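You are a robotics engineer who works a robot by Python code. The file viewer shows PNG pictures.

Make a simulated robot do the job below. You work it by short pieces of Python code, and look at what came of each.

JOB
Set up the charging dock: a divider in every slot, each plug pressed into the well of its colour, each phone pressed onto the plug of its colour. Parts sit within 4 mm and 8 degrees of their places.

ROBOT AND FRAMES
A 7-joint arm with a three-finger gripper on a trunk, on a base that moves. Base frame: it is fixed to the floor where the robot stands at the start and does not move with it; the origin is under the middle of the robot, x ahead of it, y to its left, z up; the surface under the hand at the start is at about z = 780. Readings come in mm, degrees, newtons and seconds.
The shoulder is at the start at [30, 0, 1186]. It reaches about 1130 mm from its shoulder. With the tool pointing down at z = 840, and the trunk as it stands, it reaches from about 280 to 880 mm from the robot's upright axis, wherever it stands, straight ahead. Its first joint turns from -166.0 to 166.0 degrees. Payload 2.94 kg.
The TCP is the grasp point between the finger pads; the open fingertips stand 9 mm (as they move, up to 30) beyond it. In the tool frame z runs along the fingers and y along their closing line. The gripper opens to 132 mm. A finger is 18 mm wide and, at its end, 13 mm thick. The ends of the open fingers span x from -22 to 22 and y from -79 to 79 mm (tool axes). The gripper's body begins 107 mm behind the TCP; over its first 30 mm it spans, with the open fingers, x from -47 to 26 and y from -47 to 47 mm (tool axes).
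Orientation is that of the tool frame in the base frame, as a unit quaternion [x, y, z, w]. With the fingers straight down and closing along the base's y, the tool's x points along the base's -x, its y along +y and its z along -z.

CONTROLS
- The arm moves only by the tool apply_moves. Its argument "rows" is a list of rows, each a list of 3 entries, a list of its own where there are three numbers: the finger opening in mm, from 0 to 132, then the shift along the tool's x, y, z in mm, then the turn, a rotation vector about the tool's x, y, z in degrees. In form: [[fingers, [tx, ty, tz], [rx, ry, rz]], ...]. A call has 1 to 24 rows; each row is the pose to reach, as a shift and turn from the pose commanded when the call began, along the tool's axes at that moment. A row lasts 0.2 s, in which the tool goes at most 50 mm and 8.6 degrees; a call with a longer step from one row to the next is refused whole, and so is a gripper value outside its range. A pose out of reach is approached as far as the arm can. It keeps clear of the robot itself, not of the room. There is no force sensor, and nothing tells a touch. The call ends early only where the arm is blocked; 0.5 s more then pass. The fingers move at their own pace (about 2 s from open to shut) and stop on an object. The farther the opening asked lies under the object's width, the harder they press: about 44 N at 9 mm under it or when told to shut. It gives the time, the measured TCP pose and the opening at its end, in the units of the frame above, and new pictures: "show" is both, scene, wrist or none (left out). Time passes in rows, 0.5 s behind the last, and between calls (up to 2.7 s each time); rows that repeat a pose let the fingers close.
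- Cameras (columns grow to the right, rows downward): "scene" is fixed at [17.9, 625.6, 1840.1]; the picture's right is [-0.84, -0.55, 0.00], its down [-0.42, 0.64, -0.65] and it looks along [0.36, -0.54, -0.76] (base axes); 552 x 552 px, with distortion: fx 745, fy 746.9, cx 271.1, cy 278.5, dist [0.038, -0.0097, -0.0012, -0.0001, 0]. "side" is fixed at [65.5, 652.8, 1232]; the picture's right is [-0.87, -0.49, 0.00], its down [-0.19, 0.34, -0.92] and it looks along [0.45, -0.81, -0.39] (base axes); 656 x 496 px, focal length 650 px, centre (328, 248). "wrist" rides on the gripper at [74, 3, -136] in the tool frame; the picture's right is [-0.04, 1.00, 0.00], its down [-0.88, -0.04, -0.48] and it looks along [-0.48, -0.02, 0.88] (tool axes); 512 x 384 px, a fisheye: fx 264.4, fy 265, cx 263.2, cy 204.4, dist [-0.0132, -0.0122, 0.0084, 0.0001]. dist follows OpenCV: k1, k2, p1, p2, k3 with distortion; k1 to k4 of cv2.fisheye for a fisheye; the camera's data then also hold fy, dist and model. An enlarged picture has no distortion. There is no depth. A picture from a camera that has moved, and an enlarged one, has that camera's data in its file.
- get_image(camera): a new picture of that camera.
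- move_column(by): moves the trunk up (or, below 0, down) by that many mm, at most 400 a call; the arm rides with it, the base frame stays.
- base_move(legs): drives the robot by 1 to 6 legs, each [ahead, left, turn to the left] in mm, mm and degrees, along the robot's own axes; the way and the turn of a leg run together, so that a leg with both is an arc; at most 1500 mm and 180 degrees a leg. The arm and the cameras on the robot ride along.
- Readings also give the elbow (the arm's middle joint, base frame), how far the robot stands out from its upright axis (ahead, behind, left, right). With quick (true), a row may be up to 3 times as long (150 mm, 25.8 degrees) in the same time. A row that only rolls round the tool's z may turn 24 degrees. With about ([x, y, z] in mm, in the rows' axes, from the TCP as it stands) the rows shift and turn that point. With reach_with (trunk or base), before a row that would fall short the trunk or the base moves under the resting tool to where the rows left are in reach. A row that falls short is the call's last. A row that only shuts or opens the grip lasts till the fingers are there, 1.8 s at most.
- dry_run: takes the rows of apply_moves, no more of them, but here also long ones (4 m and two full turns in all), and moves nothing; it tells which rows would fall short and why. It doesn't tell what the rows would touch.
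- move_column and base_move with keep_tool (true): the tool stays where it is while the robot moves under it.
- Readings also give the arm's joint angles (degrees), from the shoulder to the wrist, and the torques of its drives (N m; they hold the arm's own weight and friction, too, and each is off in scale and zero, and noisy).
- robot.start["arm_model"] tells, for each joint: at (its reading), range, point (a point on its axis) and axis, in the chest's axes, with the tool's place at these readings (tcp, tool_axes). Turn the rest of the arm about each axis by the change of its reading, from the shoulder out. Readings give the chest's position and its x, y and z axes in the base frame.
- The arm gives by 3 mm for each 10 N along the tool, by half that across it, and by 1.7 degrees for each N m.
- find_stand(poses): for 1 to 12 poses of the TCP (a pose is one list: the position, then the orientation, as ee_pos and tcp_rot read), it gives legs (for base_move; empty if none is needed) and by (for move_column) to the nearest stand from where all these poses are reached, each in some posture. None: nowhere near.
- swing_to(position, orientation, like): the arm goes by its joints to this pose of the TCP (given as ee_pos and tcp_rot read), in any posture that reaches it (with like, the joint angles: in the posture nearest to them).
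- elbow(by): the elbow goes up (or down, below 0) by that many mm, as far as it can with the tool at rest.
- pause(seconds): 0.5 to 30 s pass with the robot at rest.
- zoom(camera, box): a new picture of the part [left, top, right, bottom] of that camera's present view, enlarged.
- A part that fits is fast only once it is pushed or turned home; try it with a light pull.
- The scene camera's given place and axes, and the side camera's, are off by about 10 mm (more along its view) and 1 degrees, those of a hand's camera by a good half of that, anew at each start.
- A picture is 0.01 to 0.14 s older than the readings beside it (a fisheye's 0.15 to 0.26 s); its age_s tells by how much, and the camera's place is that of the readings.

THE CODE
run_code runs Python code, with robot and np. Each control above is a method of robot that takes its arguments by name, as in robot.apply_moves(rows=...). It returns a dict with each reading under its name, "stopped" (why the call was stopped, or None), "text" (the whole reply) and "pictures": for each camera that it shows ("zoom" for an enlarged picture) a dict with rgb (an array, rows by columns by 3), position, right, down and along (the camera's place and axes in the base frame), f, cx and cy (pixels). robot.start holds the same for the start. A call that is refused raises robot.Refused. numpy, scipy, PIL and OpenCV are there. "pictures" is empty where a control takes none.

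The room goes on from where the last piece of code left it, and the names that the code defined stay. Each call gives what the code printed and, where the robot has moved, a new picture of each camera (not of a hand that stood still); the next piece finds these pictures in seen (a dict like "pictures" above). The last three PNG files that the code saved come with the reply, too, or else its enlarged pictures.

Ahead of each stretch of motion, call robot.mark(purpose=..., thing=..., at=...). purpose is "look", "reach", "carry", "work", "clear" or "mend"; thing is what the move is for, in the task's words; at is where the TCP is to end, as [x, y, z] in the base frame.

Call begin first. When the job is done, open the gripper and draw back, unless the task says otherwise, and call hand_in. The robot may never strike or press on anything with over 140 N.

Request:
begin()

```text
The code runs in /workdir/runs/start0.
time: 0.0
ee_pos: [445.8, -226.0, 1023.5]
tcp_rot: [0.0, 1.0, 0.0, -0.001]
width: 132.1
joint angles: [28.6, 4.1, 26.7, 108.3, 0.1, 40.8, -28.7]
joint torques: [-1.11, -19.99, -20.6, -9.22, 0.15, 0.0, 0.03]
elbow: [175.9, -79.0, 1580.7]
trunk travel left (down, up): [-250.0, 290.0]
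robot x, y, heading: [-1.2, -0.2, 0.2]
stands out: [511.0, 270.0, 273.0, 313.0]
chest position: [4.1, -1.7, 1184.5]
chest axes: [[1.0, 0.0, -0.0034], [0.0, 1.0, 0.0006], [0.0034, -0.0006, 1.0]]
at 0 s; pictures: scene, wrist, side
```

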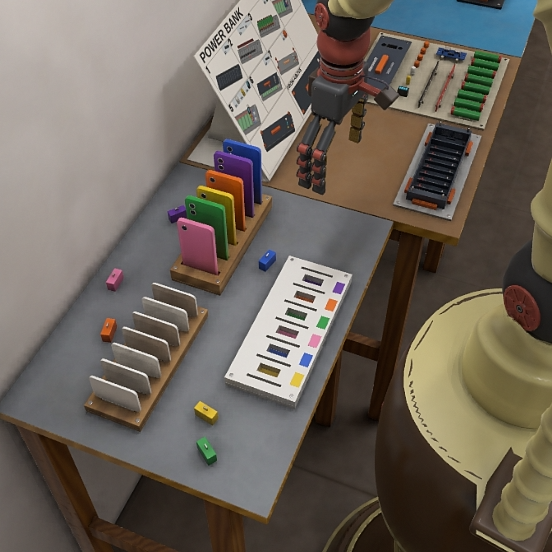

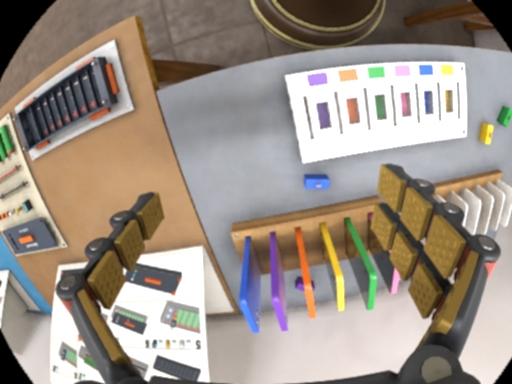

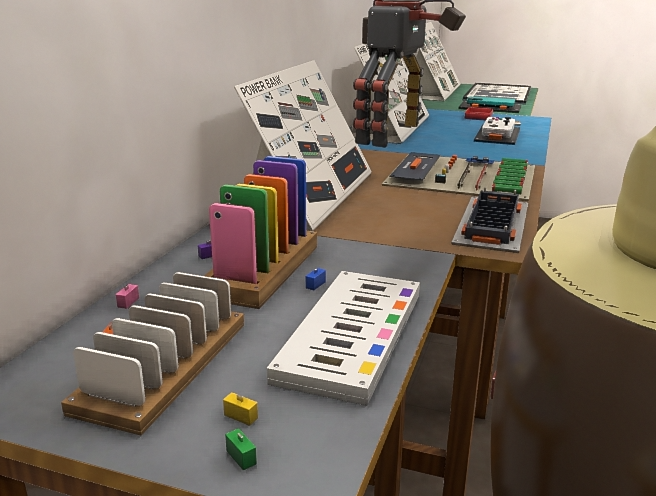

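```python
import json, os
from PIL import Image
print({k:(v if k not in ('pictures',) else None) for k,v in robot.start.items()})
for c,p in robot.start['pictures'].items():
    print(c,{k:v for k,v in p.items() if k!='rgb'})
z=robot.zoom(camera='scene',box=[215,245,375,415])
print({k:v for k,v in z['pictures']['zoom'].items() if k!='rgb'}, z['pictures']['zoom']['rgb'].shape)
z=robot.zoom(camera='side',box=[255,255,435,415])
z=robot.zoom(camera='wrist',box=[270,40,490,200])
```

```text
{'stopped': None, 'text': 'time: 0.0\nee_pos: [445.8, -226.0, 1023.5]\ntcp_rot: [0.0, 1.0, 0.0, -0.001]\nwidth: 132.1\njoint angles: [28.6, 4.1, 26.7, 108.3, 0.1, 40.8, -28.7]\njoint torques: [-1.11, -19.99, -20.6, -9.22, 0.15, 0.0, 0.03]\nelbow: [175.9, -79.0, 1580.7]\ntrunk travel left (down, up): [-250.0, 290.0]\nrobot x, y, heading: [-1.2, -0.2, 0.2]\nstands out: [511.0, 270.0, 273.0, 313.0]\nchest position: [4.1, -1.7, 1184.5]\nchest axes: [[1.0, 0.0, -0.0034], [0.0, 1.0, 0.0006], [0.0034, -0.0006, 1.0]]', 'time': 0.0, 'ee_pos': [445.8, -226.0, 1023.5], 'tcp_rot': [0.0, 1.0, 0.0, -0.001], 'width': 132.1, 'joint angles': [28.6, 4.1, 26.7, 108.3, 0.1, 40.8, -28.7], 'joint torques': [-1.11, -19.99, -20.6, -9.22, 0.15, 0.0, 0.03], 'elbow': [175.9, -79.0, 1580.7], 'trunk travel left (down, up)': [-250.0, 290.0], 'robot x, y, heading': [-1.2, -0.2, 0.2], 'stands out': [511.0, 270.0, 273.0, 313.0], 'chest position': [4.1, -1.7, 1184.5], 'chest axes': [[1.0, 0.0, -0.0034], [0.0, 1.0, 0.0006], [0.0034, -0.0006, 1.0]], 'pictures': None, 'arm_model': {'at': [28.62, 4.13, 26.67, 108.33, 0.09, 40.75, -28.69], 'range': [[-164.0, 164.0], [-84.0, 118.0], [-26.0, 95.0], [2.0, 147.0], [-164.0, 164.0], [-115.0, 115.0], [-172.0, 172.0]], 'point': [[26.6, 0.6, -176.8], [26.0, 0.7, 1.2], [39.3, -6.8, 224.2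], [170.6, -78.7, 395.5], [274.3, -135.2, 323.2], [436.3, -223.3, 111.5], [436.7, -223.3, 41.5]], 'axis': [[0.0034, -0.0006, -1.0], [0.479, 0.8778, 0.0011], [0.479, 0.8778, 0.0011], [0.479, 0.8778, 0.0011], [0.577, -0.3139, -0.754], [0.4801, 0.8772, 0.0021], [0.0058, -0.0007, -1.0]], 'slides': [False, False, False, False, False, False, False], 'tcp': [437.8, -223.5, -156.4], 'tool_axes': [[-1.0, 0.0, -0.0058], [0.0, 1.0, -0.0007], [0.0058, -0.0007, -1.0]]}}
scene {'position': array([  17.9,  625.6, 1840.1]), 'right': array([-0.8351, -0.5501,  0.    ]), 'down': array([-0.4184,  0.6352, -0.6492]), 'along': array([ 0.3571, -0.5421, -0.7606]), 'f': 745.0, 'cx': 271.1, 'cy': 278.5, 'fy': 746.9, 'dist': array([ 0.038 , -0.0097, -0.0012, -0.0001,  0.    ]), 'model': 'radial', 'age_s': 0.093}
wrist {'position': array([ 372.1, -220.2, 1160.7]), 'right': array([4.320e-02, 9.991e-01, 5.000e-04]), 'down': array([ 0.8793, -0.0382,  0.4749]), 'along': array([ 0.4744, -0.0201, -0.8801]), 'f': 264.4, 'cx': 263.2, 'cy': 204.4, 'fy': 265.0, 'dist': array([-0.0132, -0.0122,  0.0084,  0.0001]), 'model': 'fisheye', 'age_s': 0.229}
side {'position': array([  65.5,  652.8, 1232. ]), 'right': array([-0.8737, -0.4864,  0.    ]), 'down': array([-0.1879,  0.3375, -0.9224]), 'along': array([ 0.4487, -0.8059, -0.3863]), 'f': 650.2, 'cx': 328.0, 'cy': 248.0, 'age_s': 0.066}
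{'position': array([  17.9,  625.6, 1840.1]), 'right': array([-0.8351, -0.5501,  0.    ]), 'down': array([-0.4184,  0.6352, -0.6492]), 'along': array([ 0.3571, -0.5421, -0.7606]), 'f': 2427.0, 'cx': 198.1, 'cy': 108.6, 'age_s': 0.093} (552, 552, 3)
at 0 s; pictures: 002_zoom.png, 003_zoom.png, 004_zoom.png
```

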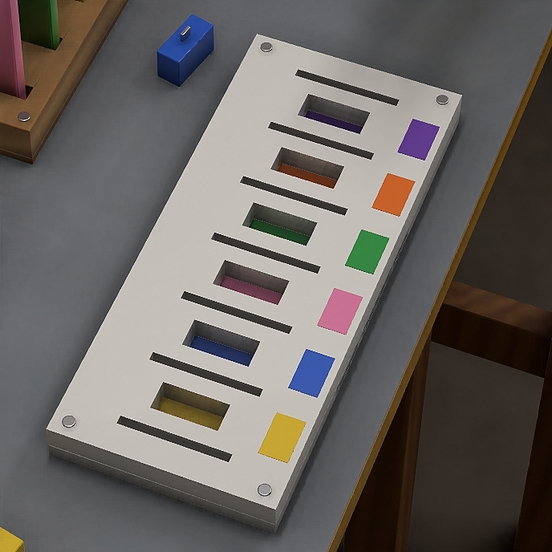

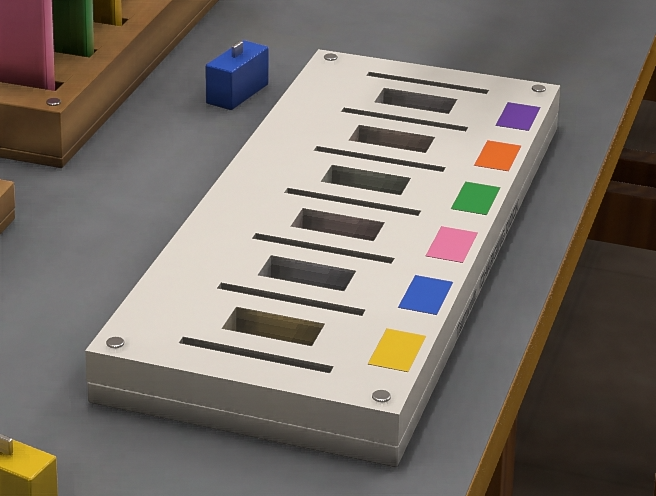

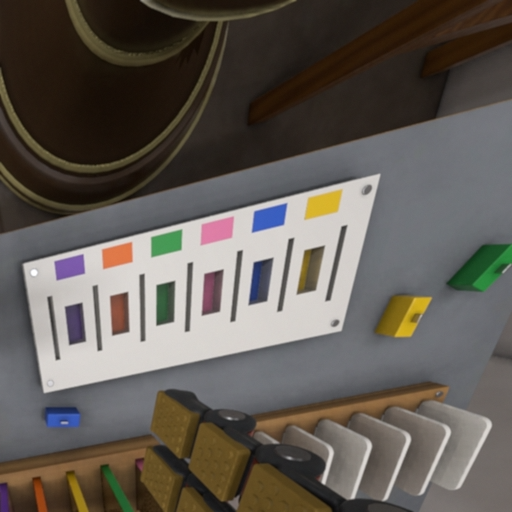

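```python
import pickle
Z={}
def zm(name,cam,box):
    z=robot.zoom(camera=cam,box=box)['pictures']['zoom']
    Z[name]=z
    Image.fromarray(z['rgb']).save(f'{name}.png')
    return z
zm('sc_div','scene',[75,275,235,435])
zm('sd_div','side',[50,260,270,440])
zm('sc_ph','scene',[140,130,310,300])
print(os.getcwd())
```

```text
/workdir/runs/start0
at 0 s; pictures: sc_div.png, sd_div.png, sc_ph.png
```

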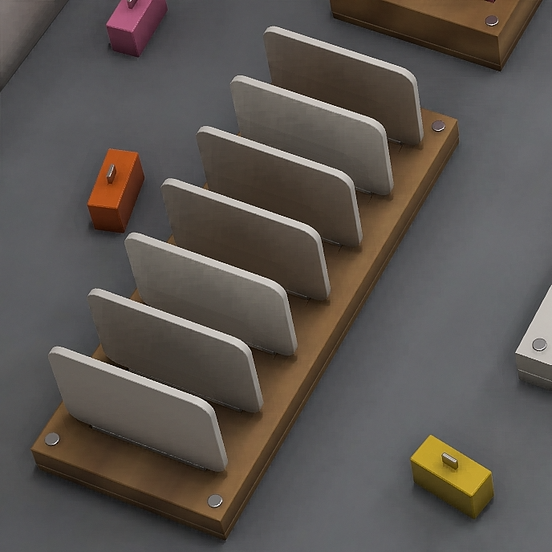

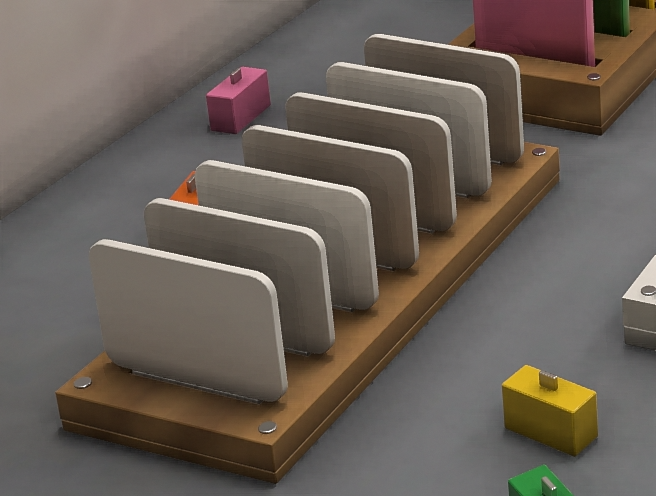

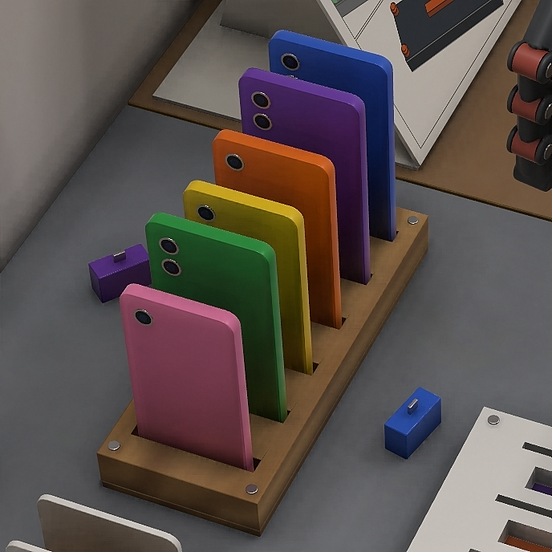

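```python
zm('sd_ph','side',[170,145,390,320])
zm('wr_ph','wrist',[220,160,420,350])
zm('sd_pl','side',[190,380,310,475])
```

```text
at 0 s; pictures: sd_ph.png, wr_ph.png, sd_pl.png
```

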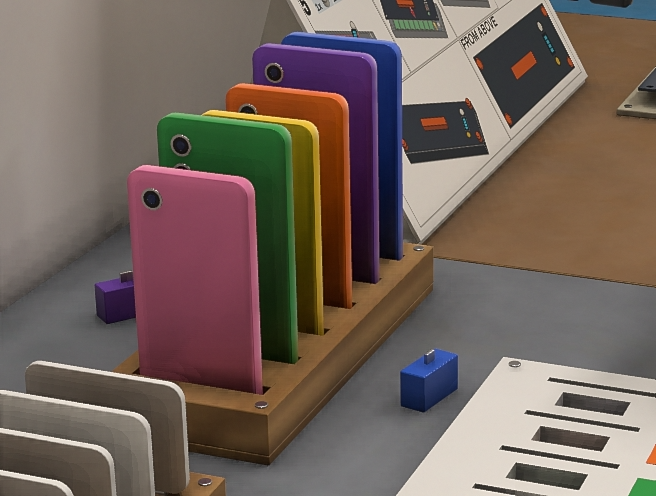

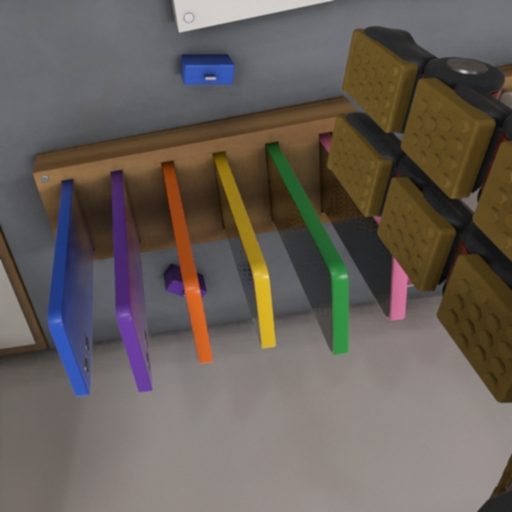

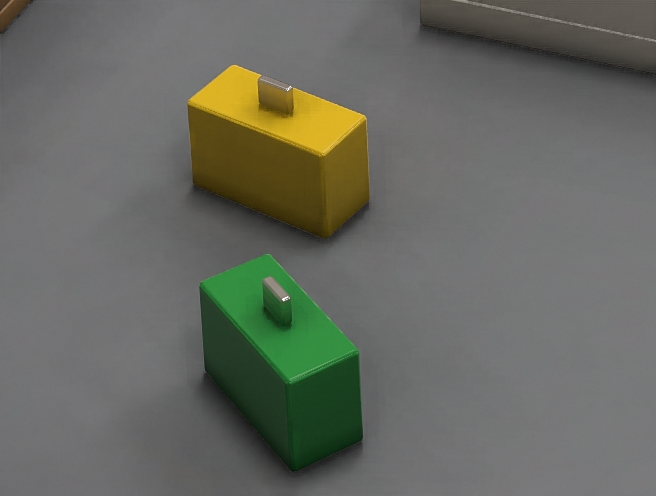

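```python
import cv2
from scipy.spatial.transform import Rotation as Rot
from scipy.optimize import least_squares
np.set_printoptions(precision=2,suppress=True,linewidth=160)
S0=robot.start
def mosaic(cam,box,k=6):
    # big pinhole picture at k x from zoom tiles
    p=S0['pictures'][cam]; H,W=p['rgb'].shape[:2]
    tw,th=W/k,H/k
    f=p['f']*k
    x0,y0,x1,y1=box
    cx=(p['cx']-x0)*k; cy=(p['cy']-y0)*k
    Wm,Hm=int((x1-x0)*k),int((y1-y0)*k)
    acc=np.zeros((Hm,Wm,3),np.float32); wt=np.zeros((Hm,Wm),np.float32)
    nx=int(np.ceil((x1-x0-tw)/(tw*0.88)))+1; ny=int(np.ceil((y1-y0-th)/(th*0.88)))+1
    for bx in np.linspace(x0,x1-tw,max(nx,1)):
        for by in np.linspace(y0,y1-th,max(ny,1)):
            z=robot.zoom(camera=cam,box=[float(bx),float(by),float(bx+tw),float(by+th)])['pictures']['zoom']
            s=f/z['f']
            M=np.array([[s,0,cx-s*z['cx']],[0,s,cy-s*z['cy']]])
            h,w=z['rgb'].shape[:2]
            ww=np.minimum.outer(np.minimum(np.arange(h)+1,h-np.arange(h)),np.minimum(np.arange(w)+1,w-np.arange(w))).astype(np.float32)
            im=cv2.warpAffine(z['rgb'].astype(np.float32),M,(Wm,Hm),flags=cv2.INTER_CUBIC,borderMode=cv2.BORDER_REPLICATE)
            w2=cv2.warpAffine(ww,M,(Wm,Hm))
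            acc+=im*w2[...,None]; wt+=w2
    rgb=np.clip(acc/np.maximum(wt,1e-6)[...,None],0,255).astype(np.uint8)
    return dict(rgb=rgb,position=z['position'],right=z['right'],down=z['down'],along=z['along'],f=f,cx=cx,cy=cy,cam=cam)
import time
t=time.time()
z=robot.zoom(camera='scene',box=[215,245,307,337])['pictures']['zoom']; print(time.time()-t, z['f'],z['cx'],z['cy'],z['rgb'].shape)
z=robot.zoom(camera='side',box=[300,300,300+656/6,300+496/6])['pictures']['zoom']; print(time.time()-t, z['f'],z['cx'],z['cy'],z['rgb'].shape)
```

```text
1.0942516326904297 4471.0 336.4 201.1 (552, 552, 3)
1.7513928413391113 3899.5 168.2 -311.9 (496, 656, 3)
at 0 s; pictures: 011_zoom.png, 012_zoom.png
```

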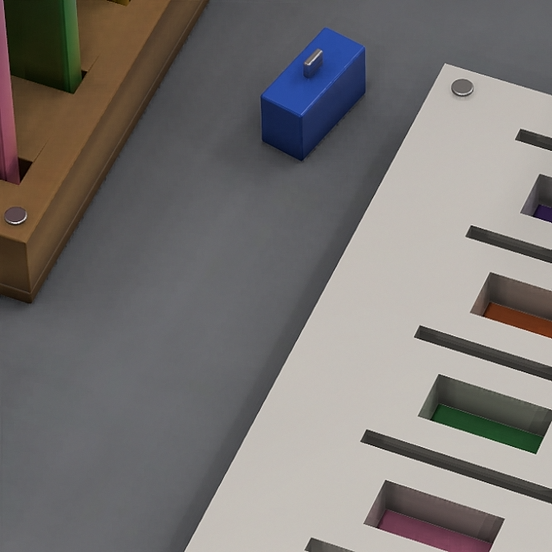

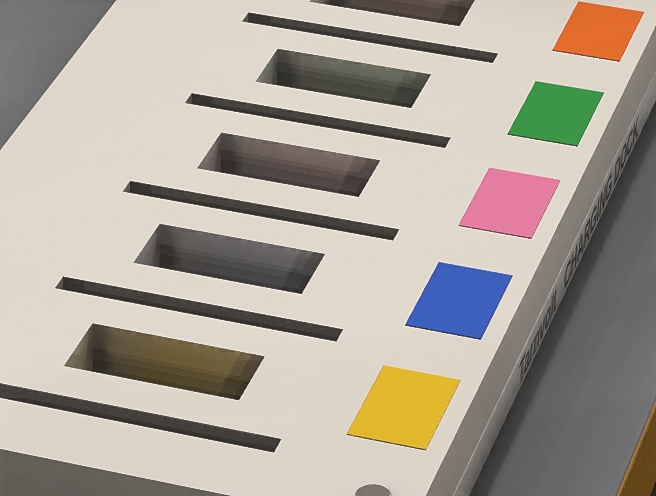

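```python
MS=mosaic('scene',[70,60,390,480])
MD=mosaic('side',[50,140,440,480])
pickle.dump((MS,MD),open('mos0.pkl','wb'))
def crop(p,box,name,scale=1.0,pts=None,grid=True,gain=1.0,step=None):
    x0,y0,x1,y1=[int(round(v)) for v in box]
    src=p['rgb'] if isinstance(p,dict) else p
    M=np.array([[scale,0,(0.5-x0)*scale-0.5],[0,scale,(0.5-y0)*scale-0.5]])
    im=cv2.warpAffine(src,M,(int((x1-x0)*scale),int((y1-y0)*scale)),flags=cv2.INTER_CUBIC)
    if gain!=1.0: im=np.clip(255*(im/255.0)**(1/gain),0,255).astype(np.uint8)
    im=np.ascontiguousarray(im)
    if grid:
        st=step or (100 if (x1-x0)>500 else 50 if (x1-x0)>200 else 20 if (x1-x0)>80 else 10)
        for x in range((x0//st+1)*st,x1,st):
            X=int((x+0.5-x0)*scale); cv2.line(im,(X,0),(X,8),(0,255,255),1); cv2.putText(im,str(x),(X-14,20),0,0.4,(0,255,255),1)
        for y in range((y0//st+1)*st,y1,st):
            Y=int((y+0.5-y0)*scale); cv2.line(im,(0,Y),(8,Y),(0,255,255),1); cv2.putText(im,str(y),(10,Y+4),0,0.4,(0,255,255),1)
    if pts is not None:
        for q in pts:
            q=np.asarray(q,float)
            if q.ndim==1:
                X,Y=(q[0]+0.5-x0)*scale-0.5,(q[1]+0.5-y0)*scale-0.5
                cv2.circle(im,(int(X*16),int(Y*16)),32,(255,0,0),1,cv2.LINE_AA,4)
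            else:
                Q=((q+0.5-[x0,y0])*scale-0.5)
                cv2.polylines(im,[np.int32(Q*16)],False,(255,0,0),1,cv2.LINE_AA,4)
    if name: Image.fromarray(im).save(name+'.png')
    return im
print(MS['rgb'].shape,MD['rgb'].shape)
crop(MS,[900,1140,1740,2120],'a',1.0)
crop(MD,[1280,740,2260,1620],'b',1.0)
```

```text
(2520, 1920, 3) (2040, 2340, 3)
at 0 s; pictures: a.png, b.png
```

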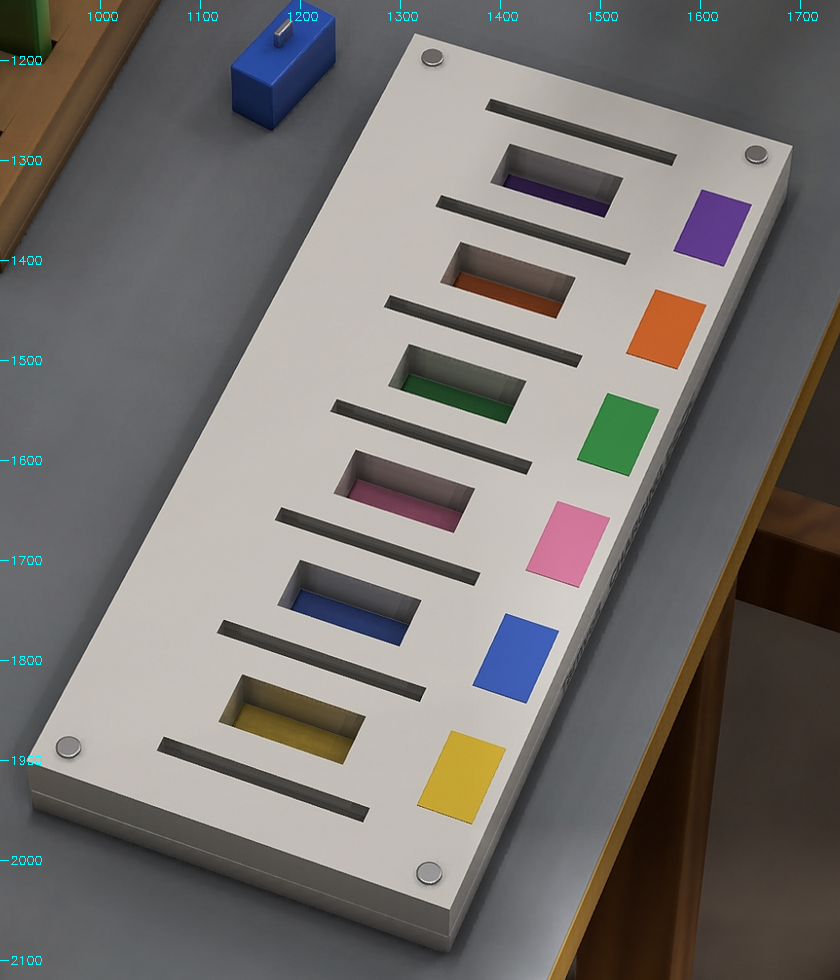

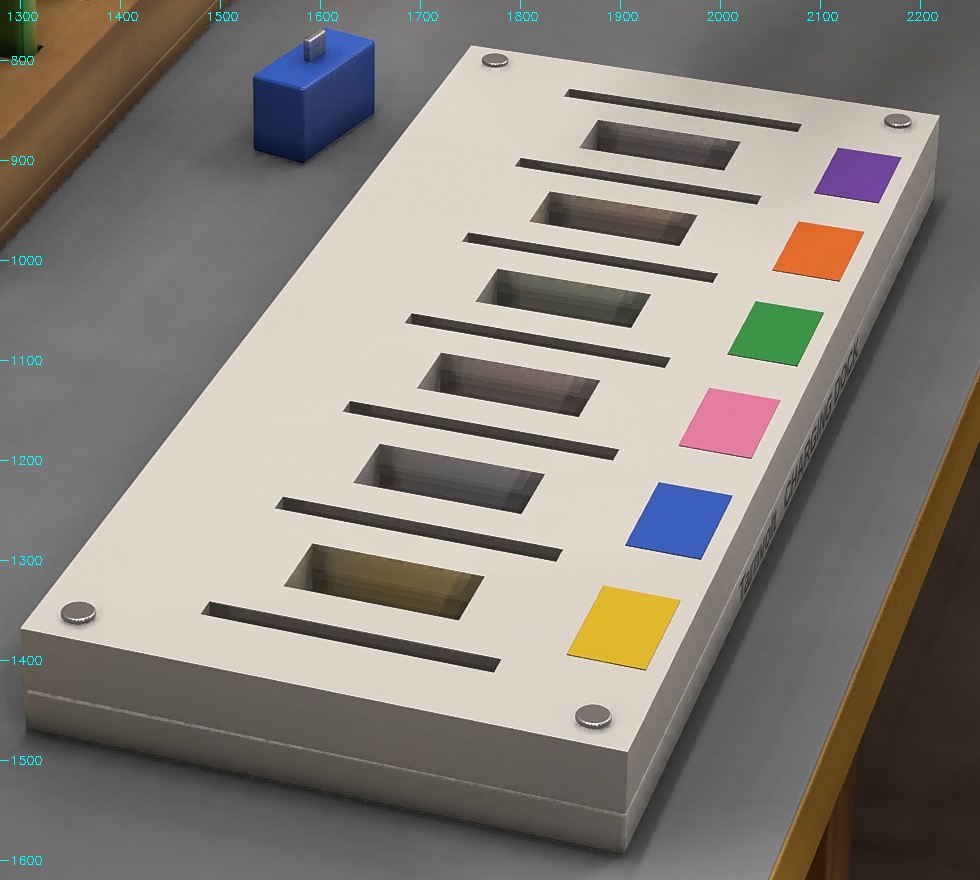

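```python
def Rm(p): 
    R=np.array([p['right'],p['down'],p['along']],float).T
    U,_,Vt=np.linalg.svd(R); return U@Vt
def ray0(p,uv):
    d=Rm(p)@np.array([(uv[0]-p['cx'])/p['f'],(uv[1]-p['cy'])/p['f'],1]); return np.array(p['position'],float),d/np.linalg.norm(d)
def tri(rays):
    A=np.zeros((3,3));b=np.zeros(3)
    for o,d in rays:
        M=np.eye(3)-np.outer(d,d);A+=M;b+=M@o
    P=np.linalg.solve(A,b)
    return P,[float(np.linalg.norm(np.cross(P-o,d))) for o,d in rays]
sc=dict(A=(1315,1174),B=(1692,1286),C=(1350,2050),D=(928,1900),Cb=(1349,2093))
sd=dict(A=(1752,786),B=(2219,855),C=(1908,1492),D=(1301,1368),Cb=(1905,1593))
for k in sc: print(k,tri([ray0(MS,sc[k]),ray0(MD,sd[k])]))
W0=[]
for i,b in enumerate([[275,55,385,175],[365,50,475,160],[440,85,512,165],[225,160,345,280]]):
    z=zm(f'w0_{i}','wrist',b); W0.append(z); print({k:v for k,v in z.items() if k!='rgb'},z['rgb'].shape)
```

```text
A (array([ 509.49, -186.63,  794.6 ]), [2.0973694378825503, 2.0973694378827448])
B (array([ 387.33, -213.47,  791.75]), [2.8365107238619736, 2.8365107238620566])
C (array([334.48,  74.02, 787.47]), [0.15448513633982303, 0.15448513633982924])
D (array([457.19, 100.55, 791.86]), [0.8023295513461393, 0.8023295513461556])
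Cb (array([334.94,  72.86, 762.83]), [0.0554402467548731, 0.055440246754966074])
{'position': array([ 372.1, -220.2, 1160.7]), 'right': array([0.04, 1.  , 0.  ]), 'down': array([ 0.88, -0.04,  0.47]), 'along': array([ 0.47, -0.02, -0.88]), 'f': 870.4, 'cx': -12.6, 'cy': 609.1, 'age_s': 0.229} (512, 512, 3)
{'position': array([ 372.1, -220.2, 1160.7]), 'right': array([0.04, 1.  , 0.  ]), 'down': array([ 0.88, -0.04,  0.47]), 'along': array([ 0.47, -0.02, -0.88]), 'f': 588.3, 'cx': -241.9, 'cy': 582.6, 'age_s': 0.229} (512, 512, 3)
{'position': array([ 372.1, -220.2, 1160.7]), 'right': array([0.04, 1.  , 0.  ]), 'down': array([ 0.88, -0.04,  0.47]), 'along': array([ 0.47, -0.02, -0.88]), 'f': 629.6, 'cx': -508.1, 'cy': 556.4, 'age_s': 0.229} (512, 512, 3)
{'position': array([ 372.1, -220.2, 1160.7]), 'right': array([0.04, 1.  , 0.  ]), 'down': array([ 0.88, -0.04,  0.47]), 'along': array([ 0.47, -0.02, -0.88]), 'f': 1066.6, 'cx': 159.6, 'cy': 187.1, 'age_s': 0.229} (512, 512, 3)
at 0 s; pictures: w0_1.png, w0_2.png, w0_3.png
```

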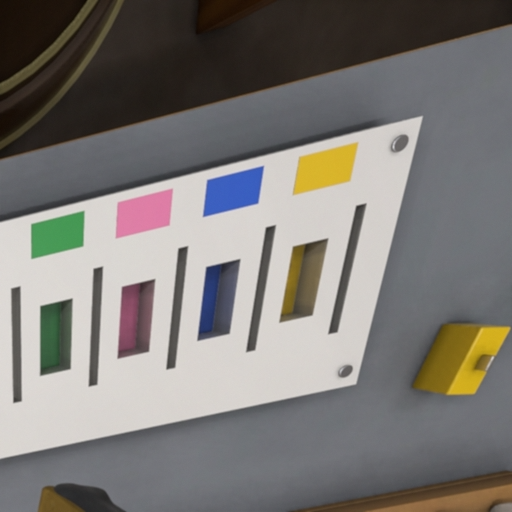

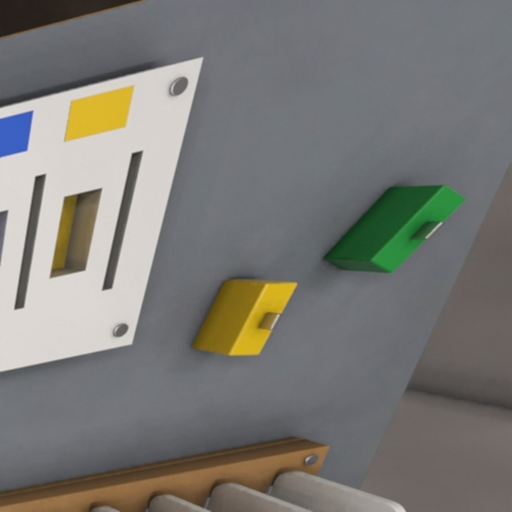

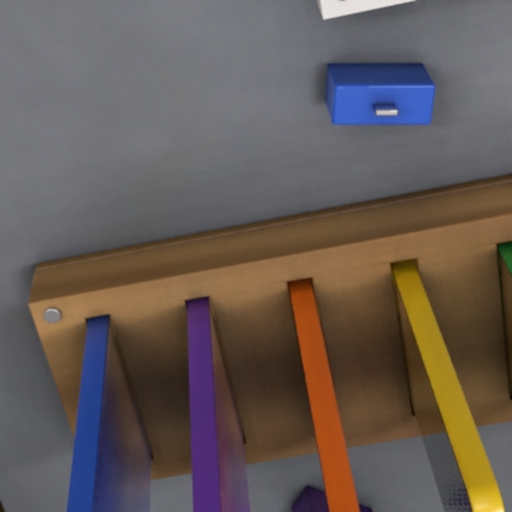

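```python
crop(W0[0],[0,0,512,512],'a',1.5)
crop(MS,[40,1300,880,2240],'b',1.0)
crop(MD,[40,760,1220,1780],'c',0.85)
```

```text
at 0 s; pictures: a.png, b.png, c.png
```

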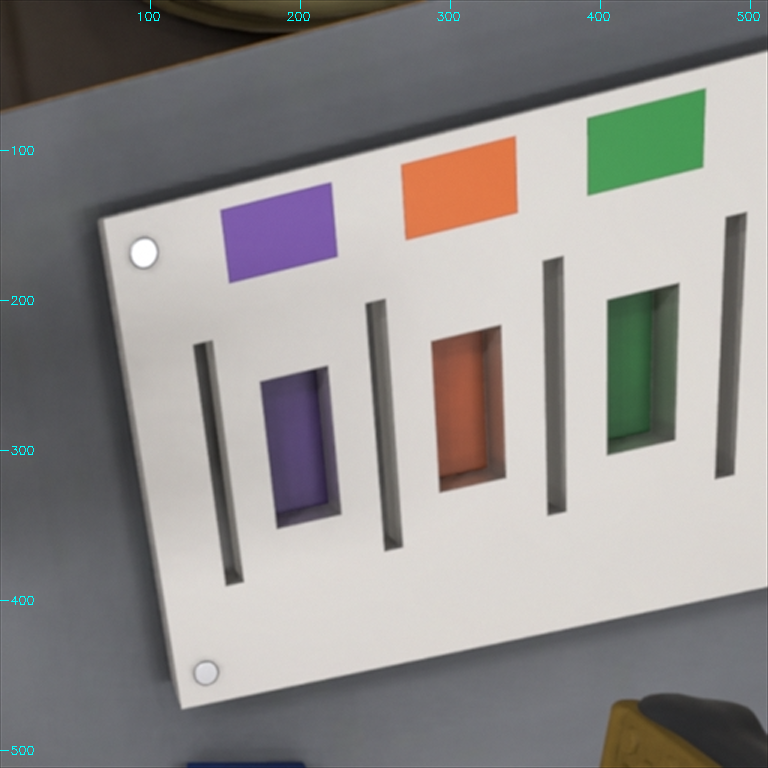

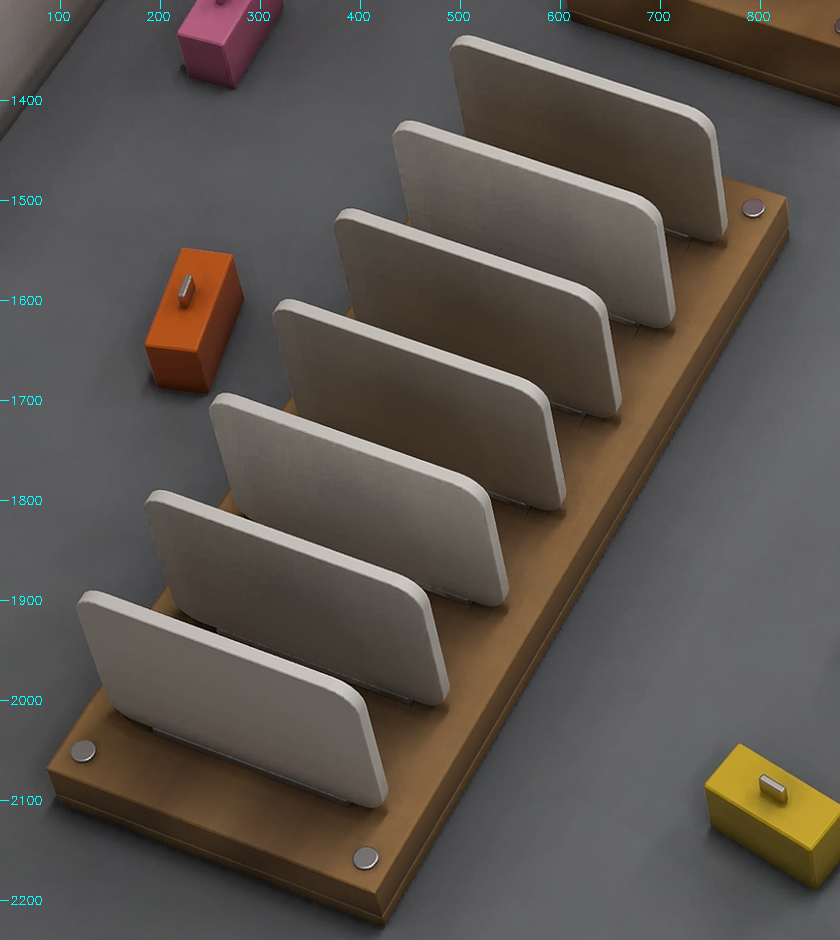

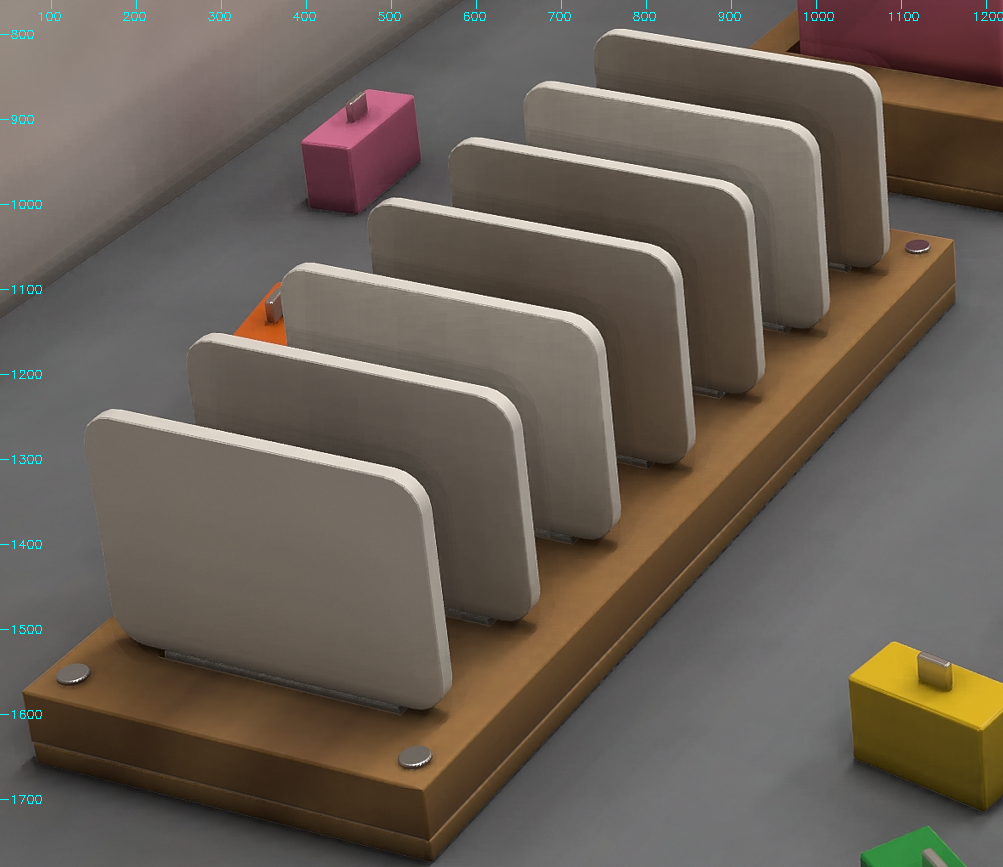

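```python
crop(MS,[520,420,1300,1460],'b',1.0)
crop(MD,[820,40,1700,1060],'c',1.0)
crop(MD,[1500,0,2340,400],'a',1.0)
```

```text
at 0 s; pictures: b.png, c.png, a.png
```

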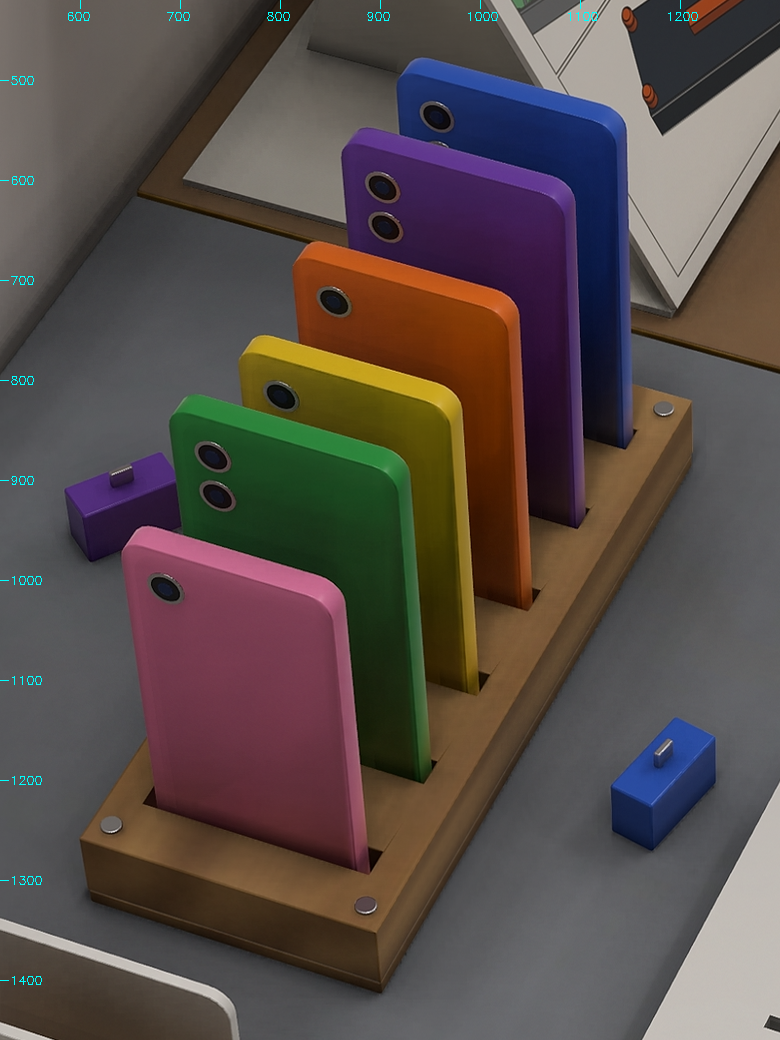

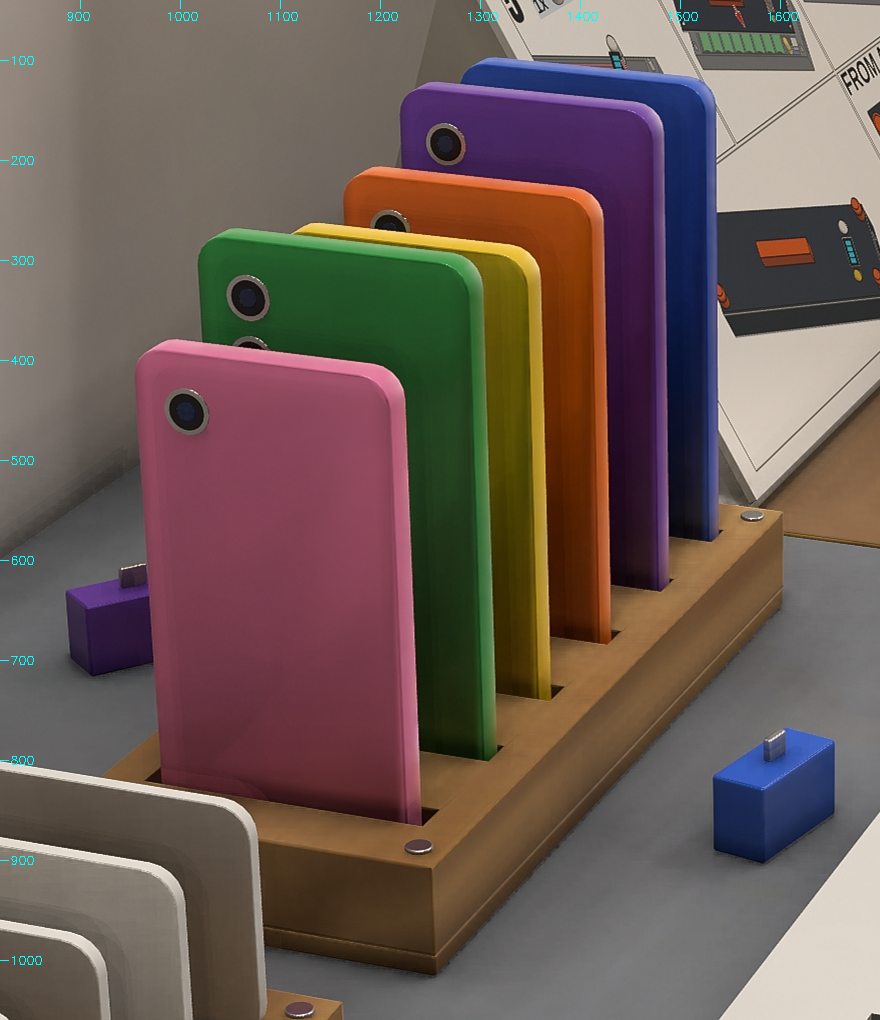

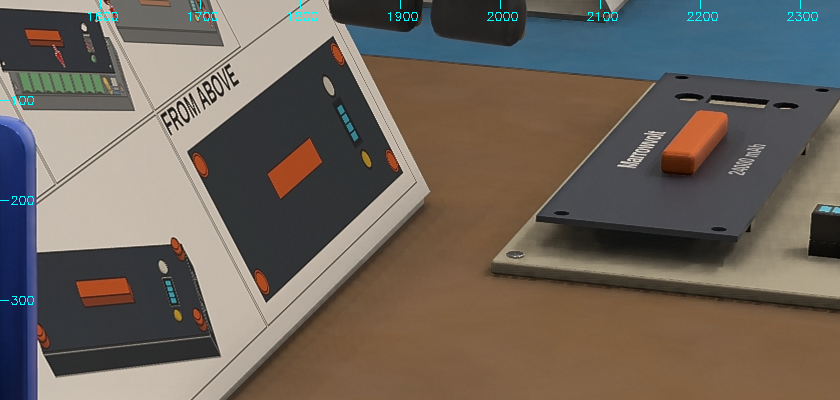

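```python
GS0=mosaic('scene',[280,10,420,205])
GD0=mosaic('side',[335,0,475,160])
crop(GS0,[0,0,840,1170],'a',0.9)
crop(GD0,[0,0,840,960],'b',1.0)
WL=zm('wl','wrist',[50,180,250,384]); WR=zm('wr','wrist',[350,150,512,384])
os.remove('wl.png')
```

```text
at 0 s; pictures: a.png, b.png, wr.png
```

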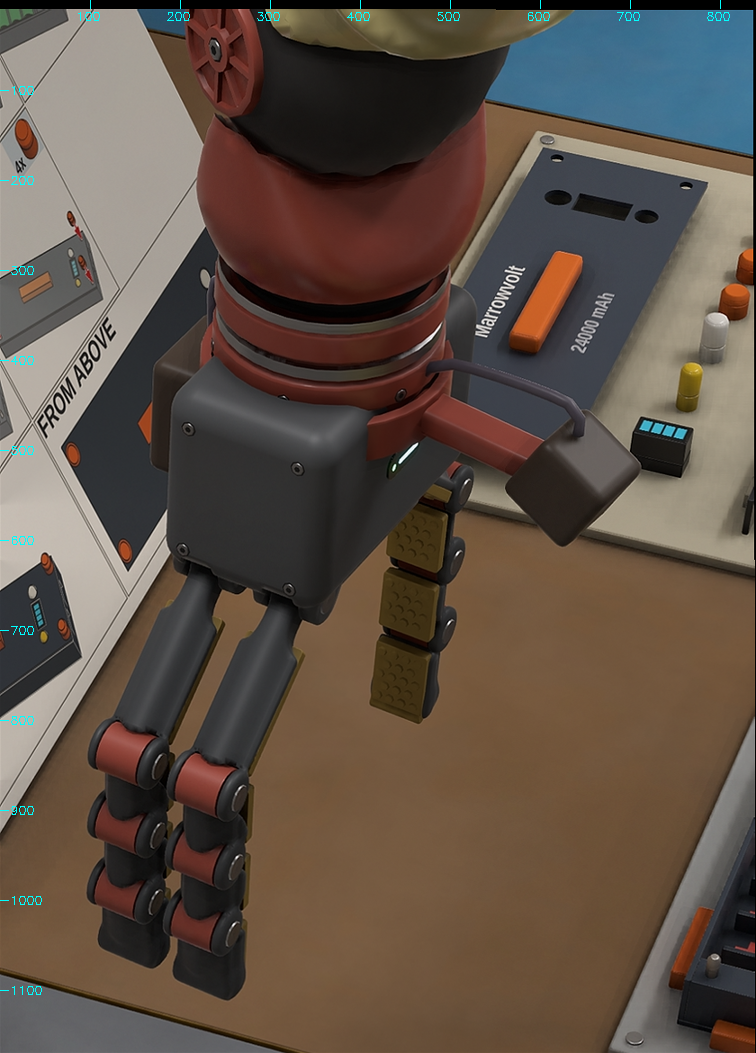

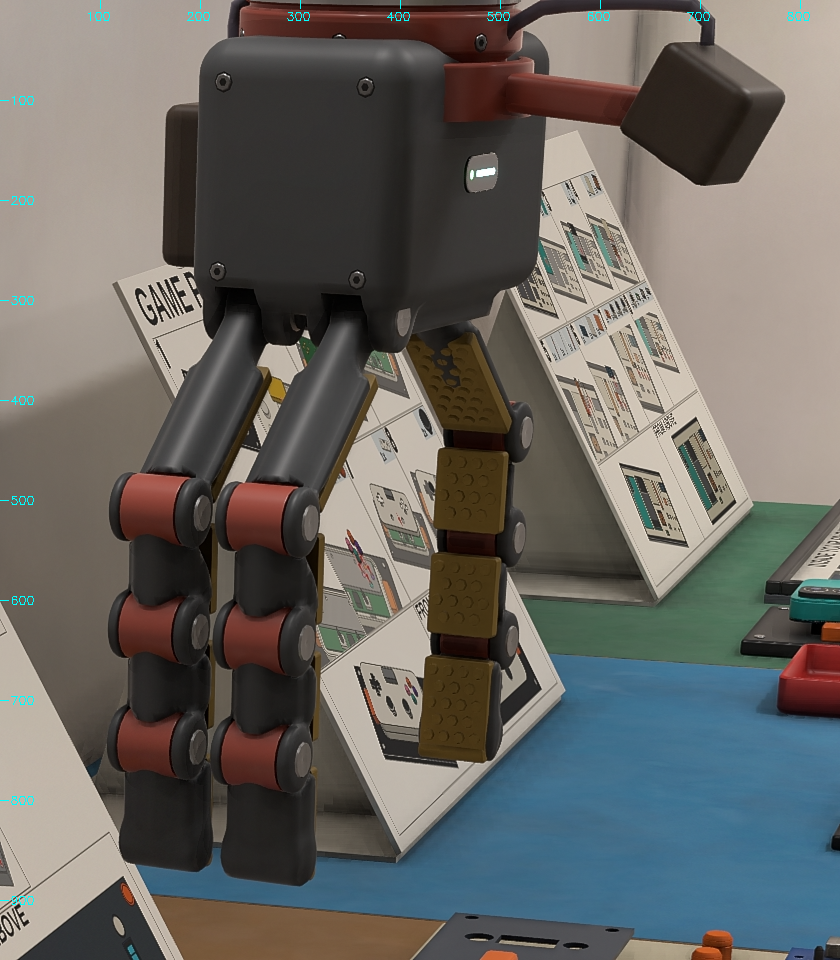

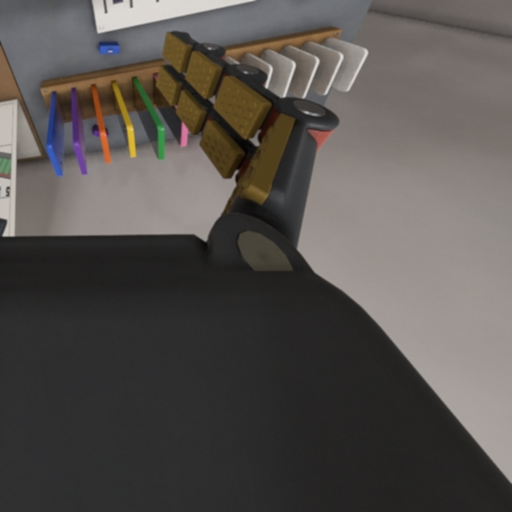

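```python
for w in W0: w['cam']='wrist'
COR={'scene':np.zeros(6),'side':np.zeros(6),'wrist':np.zeros(6)}
def pose(p,cor=None):
    c=(cor or COR)[p['cam']]
    if '_R' not in p: p['_R']=Rm(p)
    R=p['_R']; o=np.array(p['position'],float)+R@c[:3]
    R=R@Rot.from_rotvec(np.radians(c[3:])).as_matrix()
    if 'dp' in p:
        o=o+p['dp'][:3]; R=Rot.from_rotvec(np.radians(p['dp'][3:])).as_matrix()@R
    return o,R
def proj(p,P,cor=None):
    o,R=pose(p,cor); X=(np.asarray(P,float)-o)@R
    if p.get('model')=='fisheye':
        r=np.hypot(X[...,0],X[...,1]); th=np.arctan2(r,X[...,2]); k=p['dist']
        td=th*(1+k[0]*th**2+k[1]*th**4+k[2]*th**6+k[3]*th**8); s=td/np.maximum(r,1e-9)
        return np.stack([p['f']*X[...,0]*s+p['cx'],p['fy']*X[...,1]*s+p['cy']],-1)
    x=X[...,0]/X[...,2]; y=X[...,1]/X[...,2]
    if p.get('model')=='radial':
        k=p['dist']; r2=x*x+y*y; g=1+k[0]*r2+k[1]*r2*r2
        x,y=x*g+2*k[2]*x*y+k[3]*(r2+2*x*x), y*g+k[2]*(r2+2*y*y)+2*k[3]*x*y
    return np.stack([p['f']*x+p['cx'],p.get('fy',p['f'])*y+p['cy']],-1)
def ray(p,uv):
    o,R=pose(p); d=R@np.array([(uv[0]-p['cx'])/p['f'],(uv[1]-p['cy'])/p['f'],1]); return o,d/np.linalg.norm(d)
def onz(p,uv,z):
    o,d=ray(p,uv); return o+d*(z-o[2])/d[2]
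OBS={
'A':[(MS,(1315,1174)),(MD,(1752,786)),(W0[0],(121,471.7))],
'B':[(MS,(1692,1286)),(MD,(2219,855)),(W0[0],(69,145.7))],
'C':[(MS,(1350,2050)),(MD,(1908,1492)),(W0[1],(422,117))],
'D':[(MS,(928,1900)),(MD,(1301,1368)),(W0[1],(356,384))],
'sA':[(MS,(1332,1197)),(MD,(1775,799.5)),(W0[0],(137,448.5))],
'sB':[(MS,(1656,1293.5)),(MD,(2178,860)),(W0[0],(96,168.3))],
'sC':[(MS,(1329,2012.5)),(MD,(1873,1455)),(W0[1],(400.5,143))],
'sD':[(MS,(968.5,1886)),(MD,(1358,1351)),(W0[1],(346,371))],
'r1':[(MS,(123,2050)),(MD,(126,1551))],
'r2':[(MS,(406,2157)),(MD,(528,1648)),(W0[2],(312,459.5))],
'r3':[(MS,(793,1507)),(MD,(1120,1048))],
'p2':[(MS,(886,1325)),(MD,(1239,886))],
'p3':[(MS,(1184,828)),(MD,(1572,555)),(W0[3],(52,316))],
'Cb':[(MS,(1349,2093)),(MD,(1905,1593))],
'rb':[(MS,(422,2226)),(MD,(548,1773))],
'pb':[(MS,(902,1412)),(MD,(1257,1013))],
'lp':[(MS,(687,1008)),(MD,(1007,451))],
'lg':[(MS,(732,876)),(MD,(1068,338))],
'lv':[(MS,(902,607)),(MD,(1266,184))],
'g1':[(GS0,(210,475.5)),(GD0,(223,81))],
'g2':[(GS0,(330,520)),(GD0,(365,87))],
'g3':[(GS0,(203.3,611)),(GD0,(217.5,271))],
'g4':[(GS0,(321,655.5)),(GD0,(357,279))],
}
names=list(OBS)
P0=np.array([tri([ray(p,uv) for p,uv in OBS[n]])[0] for n in names])
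def res(x):
    cor={'scene':x[:6],'side':x[6:12],'wrist':x[12:18]}; P=dict(zip(names,x[18:].reshape(-1,3)))
    r=[]
    for n in names:
        for p,uv in OBS[n]: r+=list((proj(p,P[n],cor)-uv)/1.0)
    r+=list(x[:12]/np.array([7,7,12,.8,.8,.8]*2))+list(x[12:18]/np.array([4,4,6,.5,.5,.5]))
    for g in (['A','B','C','D'],['sA','sB','sC','sD'],['r1','r2','r3'],['p2','p3'],['Cb','rb','pb'],['g1','g2'],['g3','g4']):
        zz=np.array([P[n][2] for n in g]); r+=list((zz-zz.mean())/0.1)
    G=np.array([P[n] for n in ('g1','g2','g3','g4')])
    r+=[(G[:,0].mean()-445.8)/0.7,(G[:,1].mean()+226-47)/1.0]+list((G[:,1]-G[:,1].mean())/0.3)
    return np.array(r)
s=least_squares(res,np.r_[np.zeros(18),P0.ravel()])
print(s.cost,s.x[:18].reshape(3,6)); 
PP=dict(zip(names,s.x[18:].reshape(-1,3)))
COR={'scene':s.x[:6],'side':s.x[6:12],'wrist':s.x[12:18]}
cov=np.linalg.inv(s.jac.T@s.jac); sd_=np.sqrt(np.diag(cov))[18:].reshape(-1,3)
for i,n in enumerate(names): print(n,PP[n],sd_[i],[np.round(proj(p,PP[n])-uv,1) for p,uv in OBS[n]])
```

```text
9.820950013560141 [[-0.93  4.04 -5.15  0.08  0.19  0.77]
 [ 1.07 -6.91  5.01 -0.07  0.01 -0.41]
 [-4.43  0.44  4.23 -0.11 -0.29 -0.28]]
A [ 499.97 -175.77  807.4 ] [1.17 1.46 4.73] [array([ 0. , -0.3]), array([-0.1, -0.1]), array([ 0.2, -0.2])]
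B [ 378.15 -198.05  807.42] [1.12 1.45 4.73] [array([ 0.3, -0.1]), array([0.1, 0.4]), array([0.1, 0.5])]
C [326.01  87.69 807.39] [1.69 2.32 4.73] [array([-0.4, -0.7]), array([-0.1,  0.1]), array([ 0.2, -1.1])]
D [448.07 109.62 807.42] [1.52 2.46 4.73] [array([-0.7,  0.4]), array([ 0.4, -0.1]), array([-0.7, -0.3])]
sA [ 489.88 -169.56  808.42] [1.13 1.44 4.72] [array([ 0.1, -0.1]), array([ 0. , -0.2]), array([ 0.4, -0. ])]
sB [ 385.52 -188.54  808.43] [1.1  1.43 4.72] [array([0.3, 0.3]), array([-0.3, -0.3]), array([-0.1, -0. ])]
sC [336.34  81.55 808.45] [1.64 2.27 4.72] [array([-0.2,  0.1]), array([0.3, 0.1]), array([-0.1,  0.3])]
sD [440.79 100.34 808.45] [1.49 2.4  4.72] [array([-0.2,  0.2]), array([0.2, 0. ]), array([-0.3,  0.3])]
r1 [604.47 262.45 803.77] [2.41 3.64 4.77] [array([-0.1,  0.1]), array([ 0.1, -0.1])]
r2 [519.76 247.03 803.77] [2.05 3.45 4.77] [array([-0.6, -0. ]), array([0.5, 0.2]), array([0.2, 0.6])]
r3 [561.7   16.53 803.77] [1.59 2.06 4.77] [array([ 0.2, -0.1]), array([-0.1,  0.1])]
p2 [573.54 -48.47 814.51] [1.54 1.72 4.75] [array([-0.2,  0.1]), array([ 0.1, -0.1])]
p3 [ 615.53 -279.06  814.51] [1.82 1.88 4.75] [array([-0.5,  0.3]), array([ 0.3, -0.1]), array([-0.2,  0.1])]
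Cb [326.06  87.17 784.16] [1.7  2.36 4.85] [array([-0.1, -0.1]), array([0.1, 0.1])]
rb [511.95 253.41 784.14] [2.1  3.5  4.85] [array([1.5, 0.3]), array([-1. , -0.4])]
pb [565.68 -42.86 784.16] [1.59 1.85 4.85] [array([ 0.2, -0.3]), array([-0.2,  0.4])]
lp [637.77 -49.62 914.83] [1.86 1.82 4.38] [array([-0.7,  0. ]), array([0.6, 0. ])]
lg [648.39 -88.55 930.57] [1.9  1.72 4.34] [array([ 0.3, -0. ]), array([-0.3, -0. ])]
lv [ 670.14 -206.47  937.83] [2.06 1.79 4.33] [array([0.4, 0. ]), array([-0.4, -0. ])]
g1 [ 462.82 -178.81 1189.55] [0.73 0.99 3.96] [array([-0.4,  0.3]), array([0.2, 0.1])]
g2 [ 428.89 -178.77 1189.52] [0.72 0.99 3.96] [array([0.3, 0.3]), array([-0.3, -0.5])]
g3 [ 462.7  -178.62 1149.44] [0.74 0.99 3.96] [array([ 0.2, -0.4]), array([-0. ,  0.1])]
g4 [ 428.67 -178.65 1149.46] [0.72 0.99 3.95] [array([ 0.3, -0.3]), array([-0.2,  0.4])]
at 0 s; pictures: none, as the robot has not moved
```

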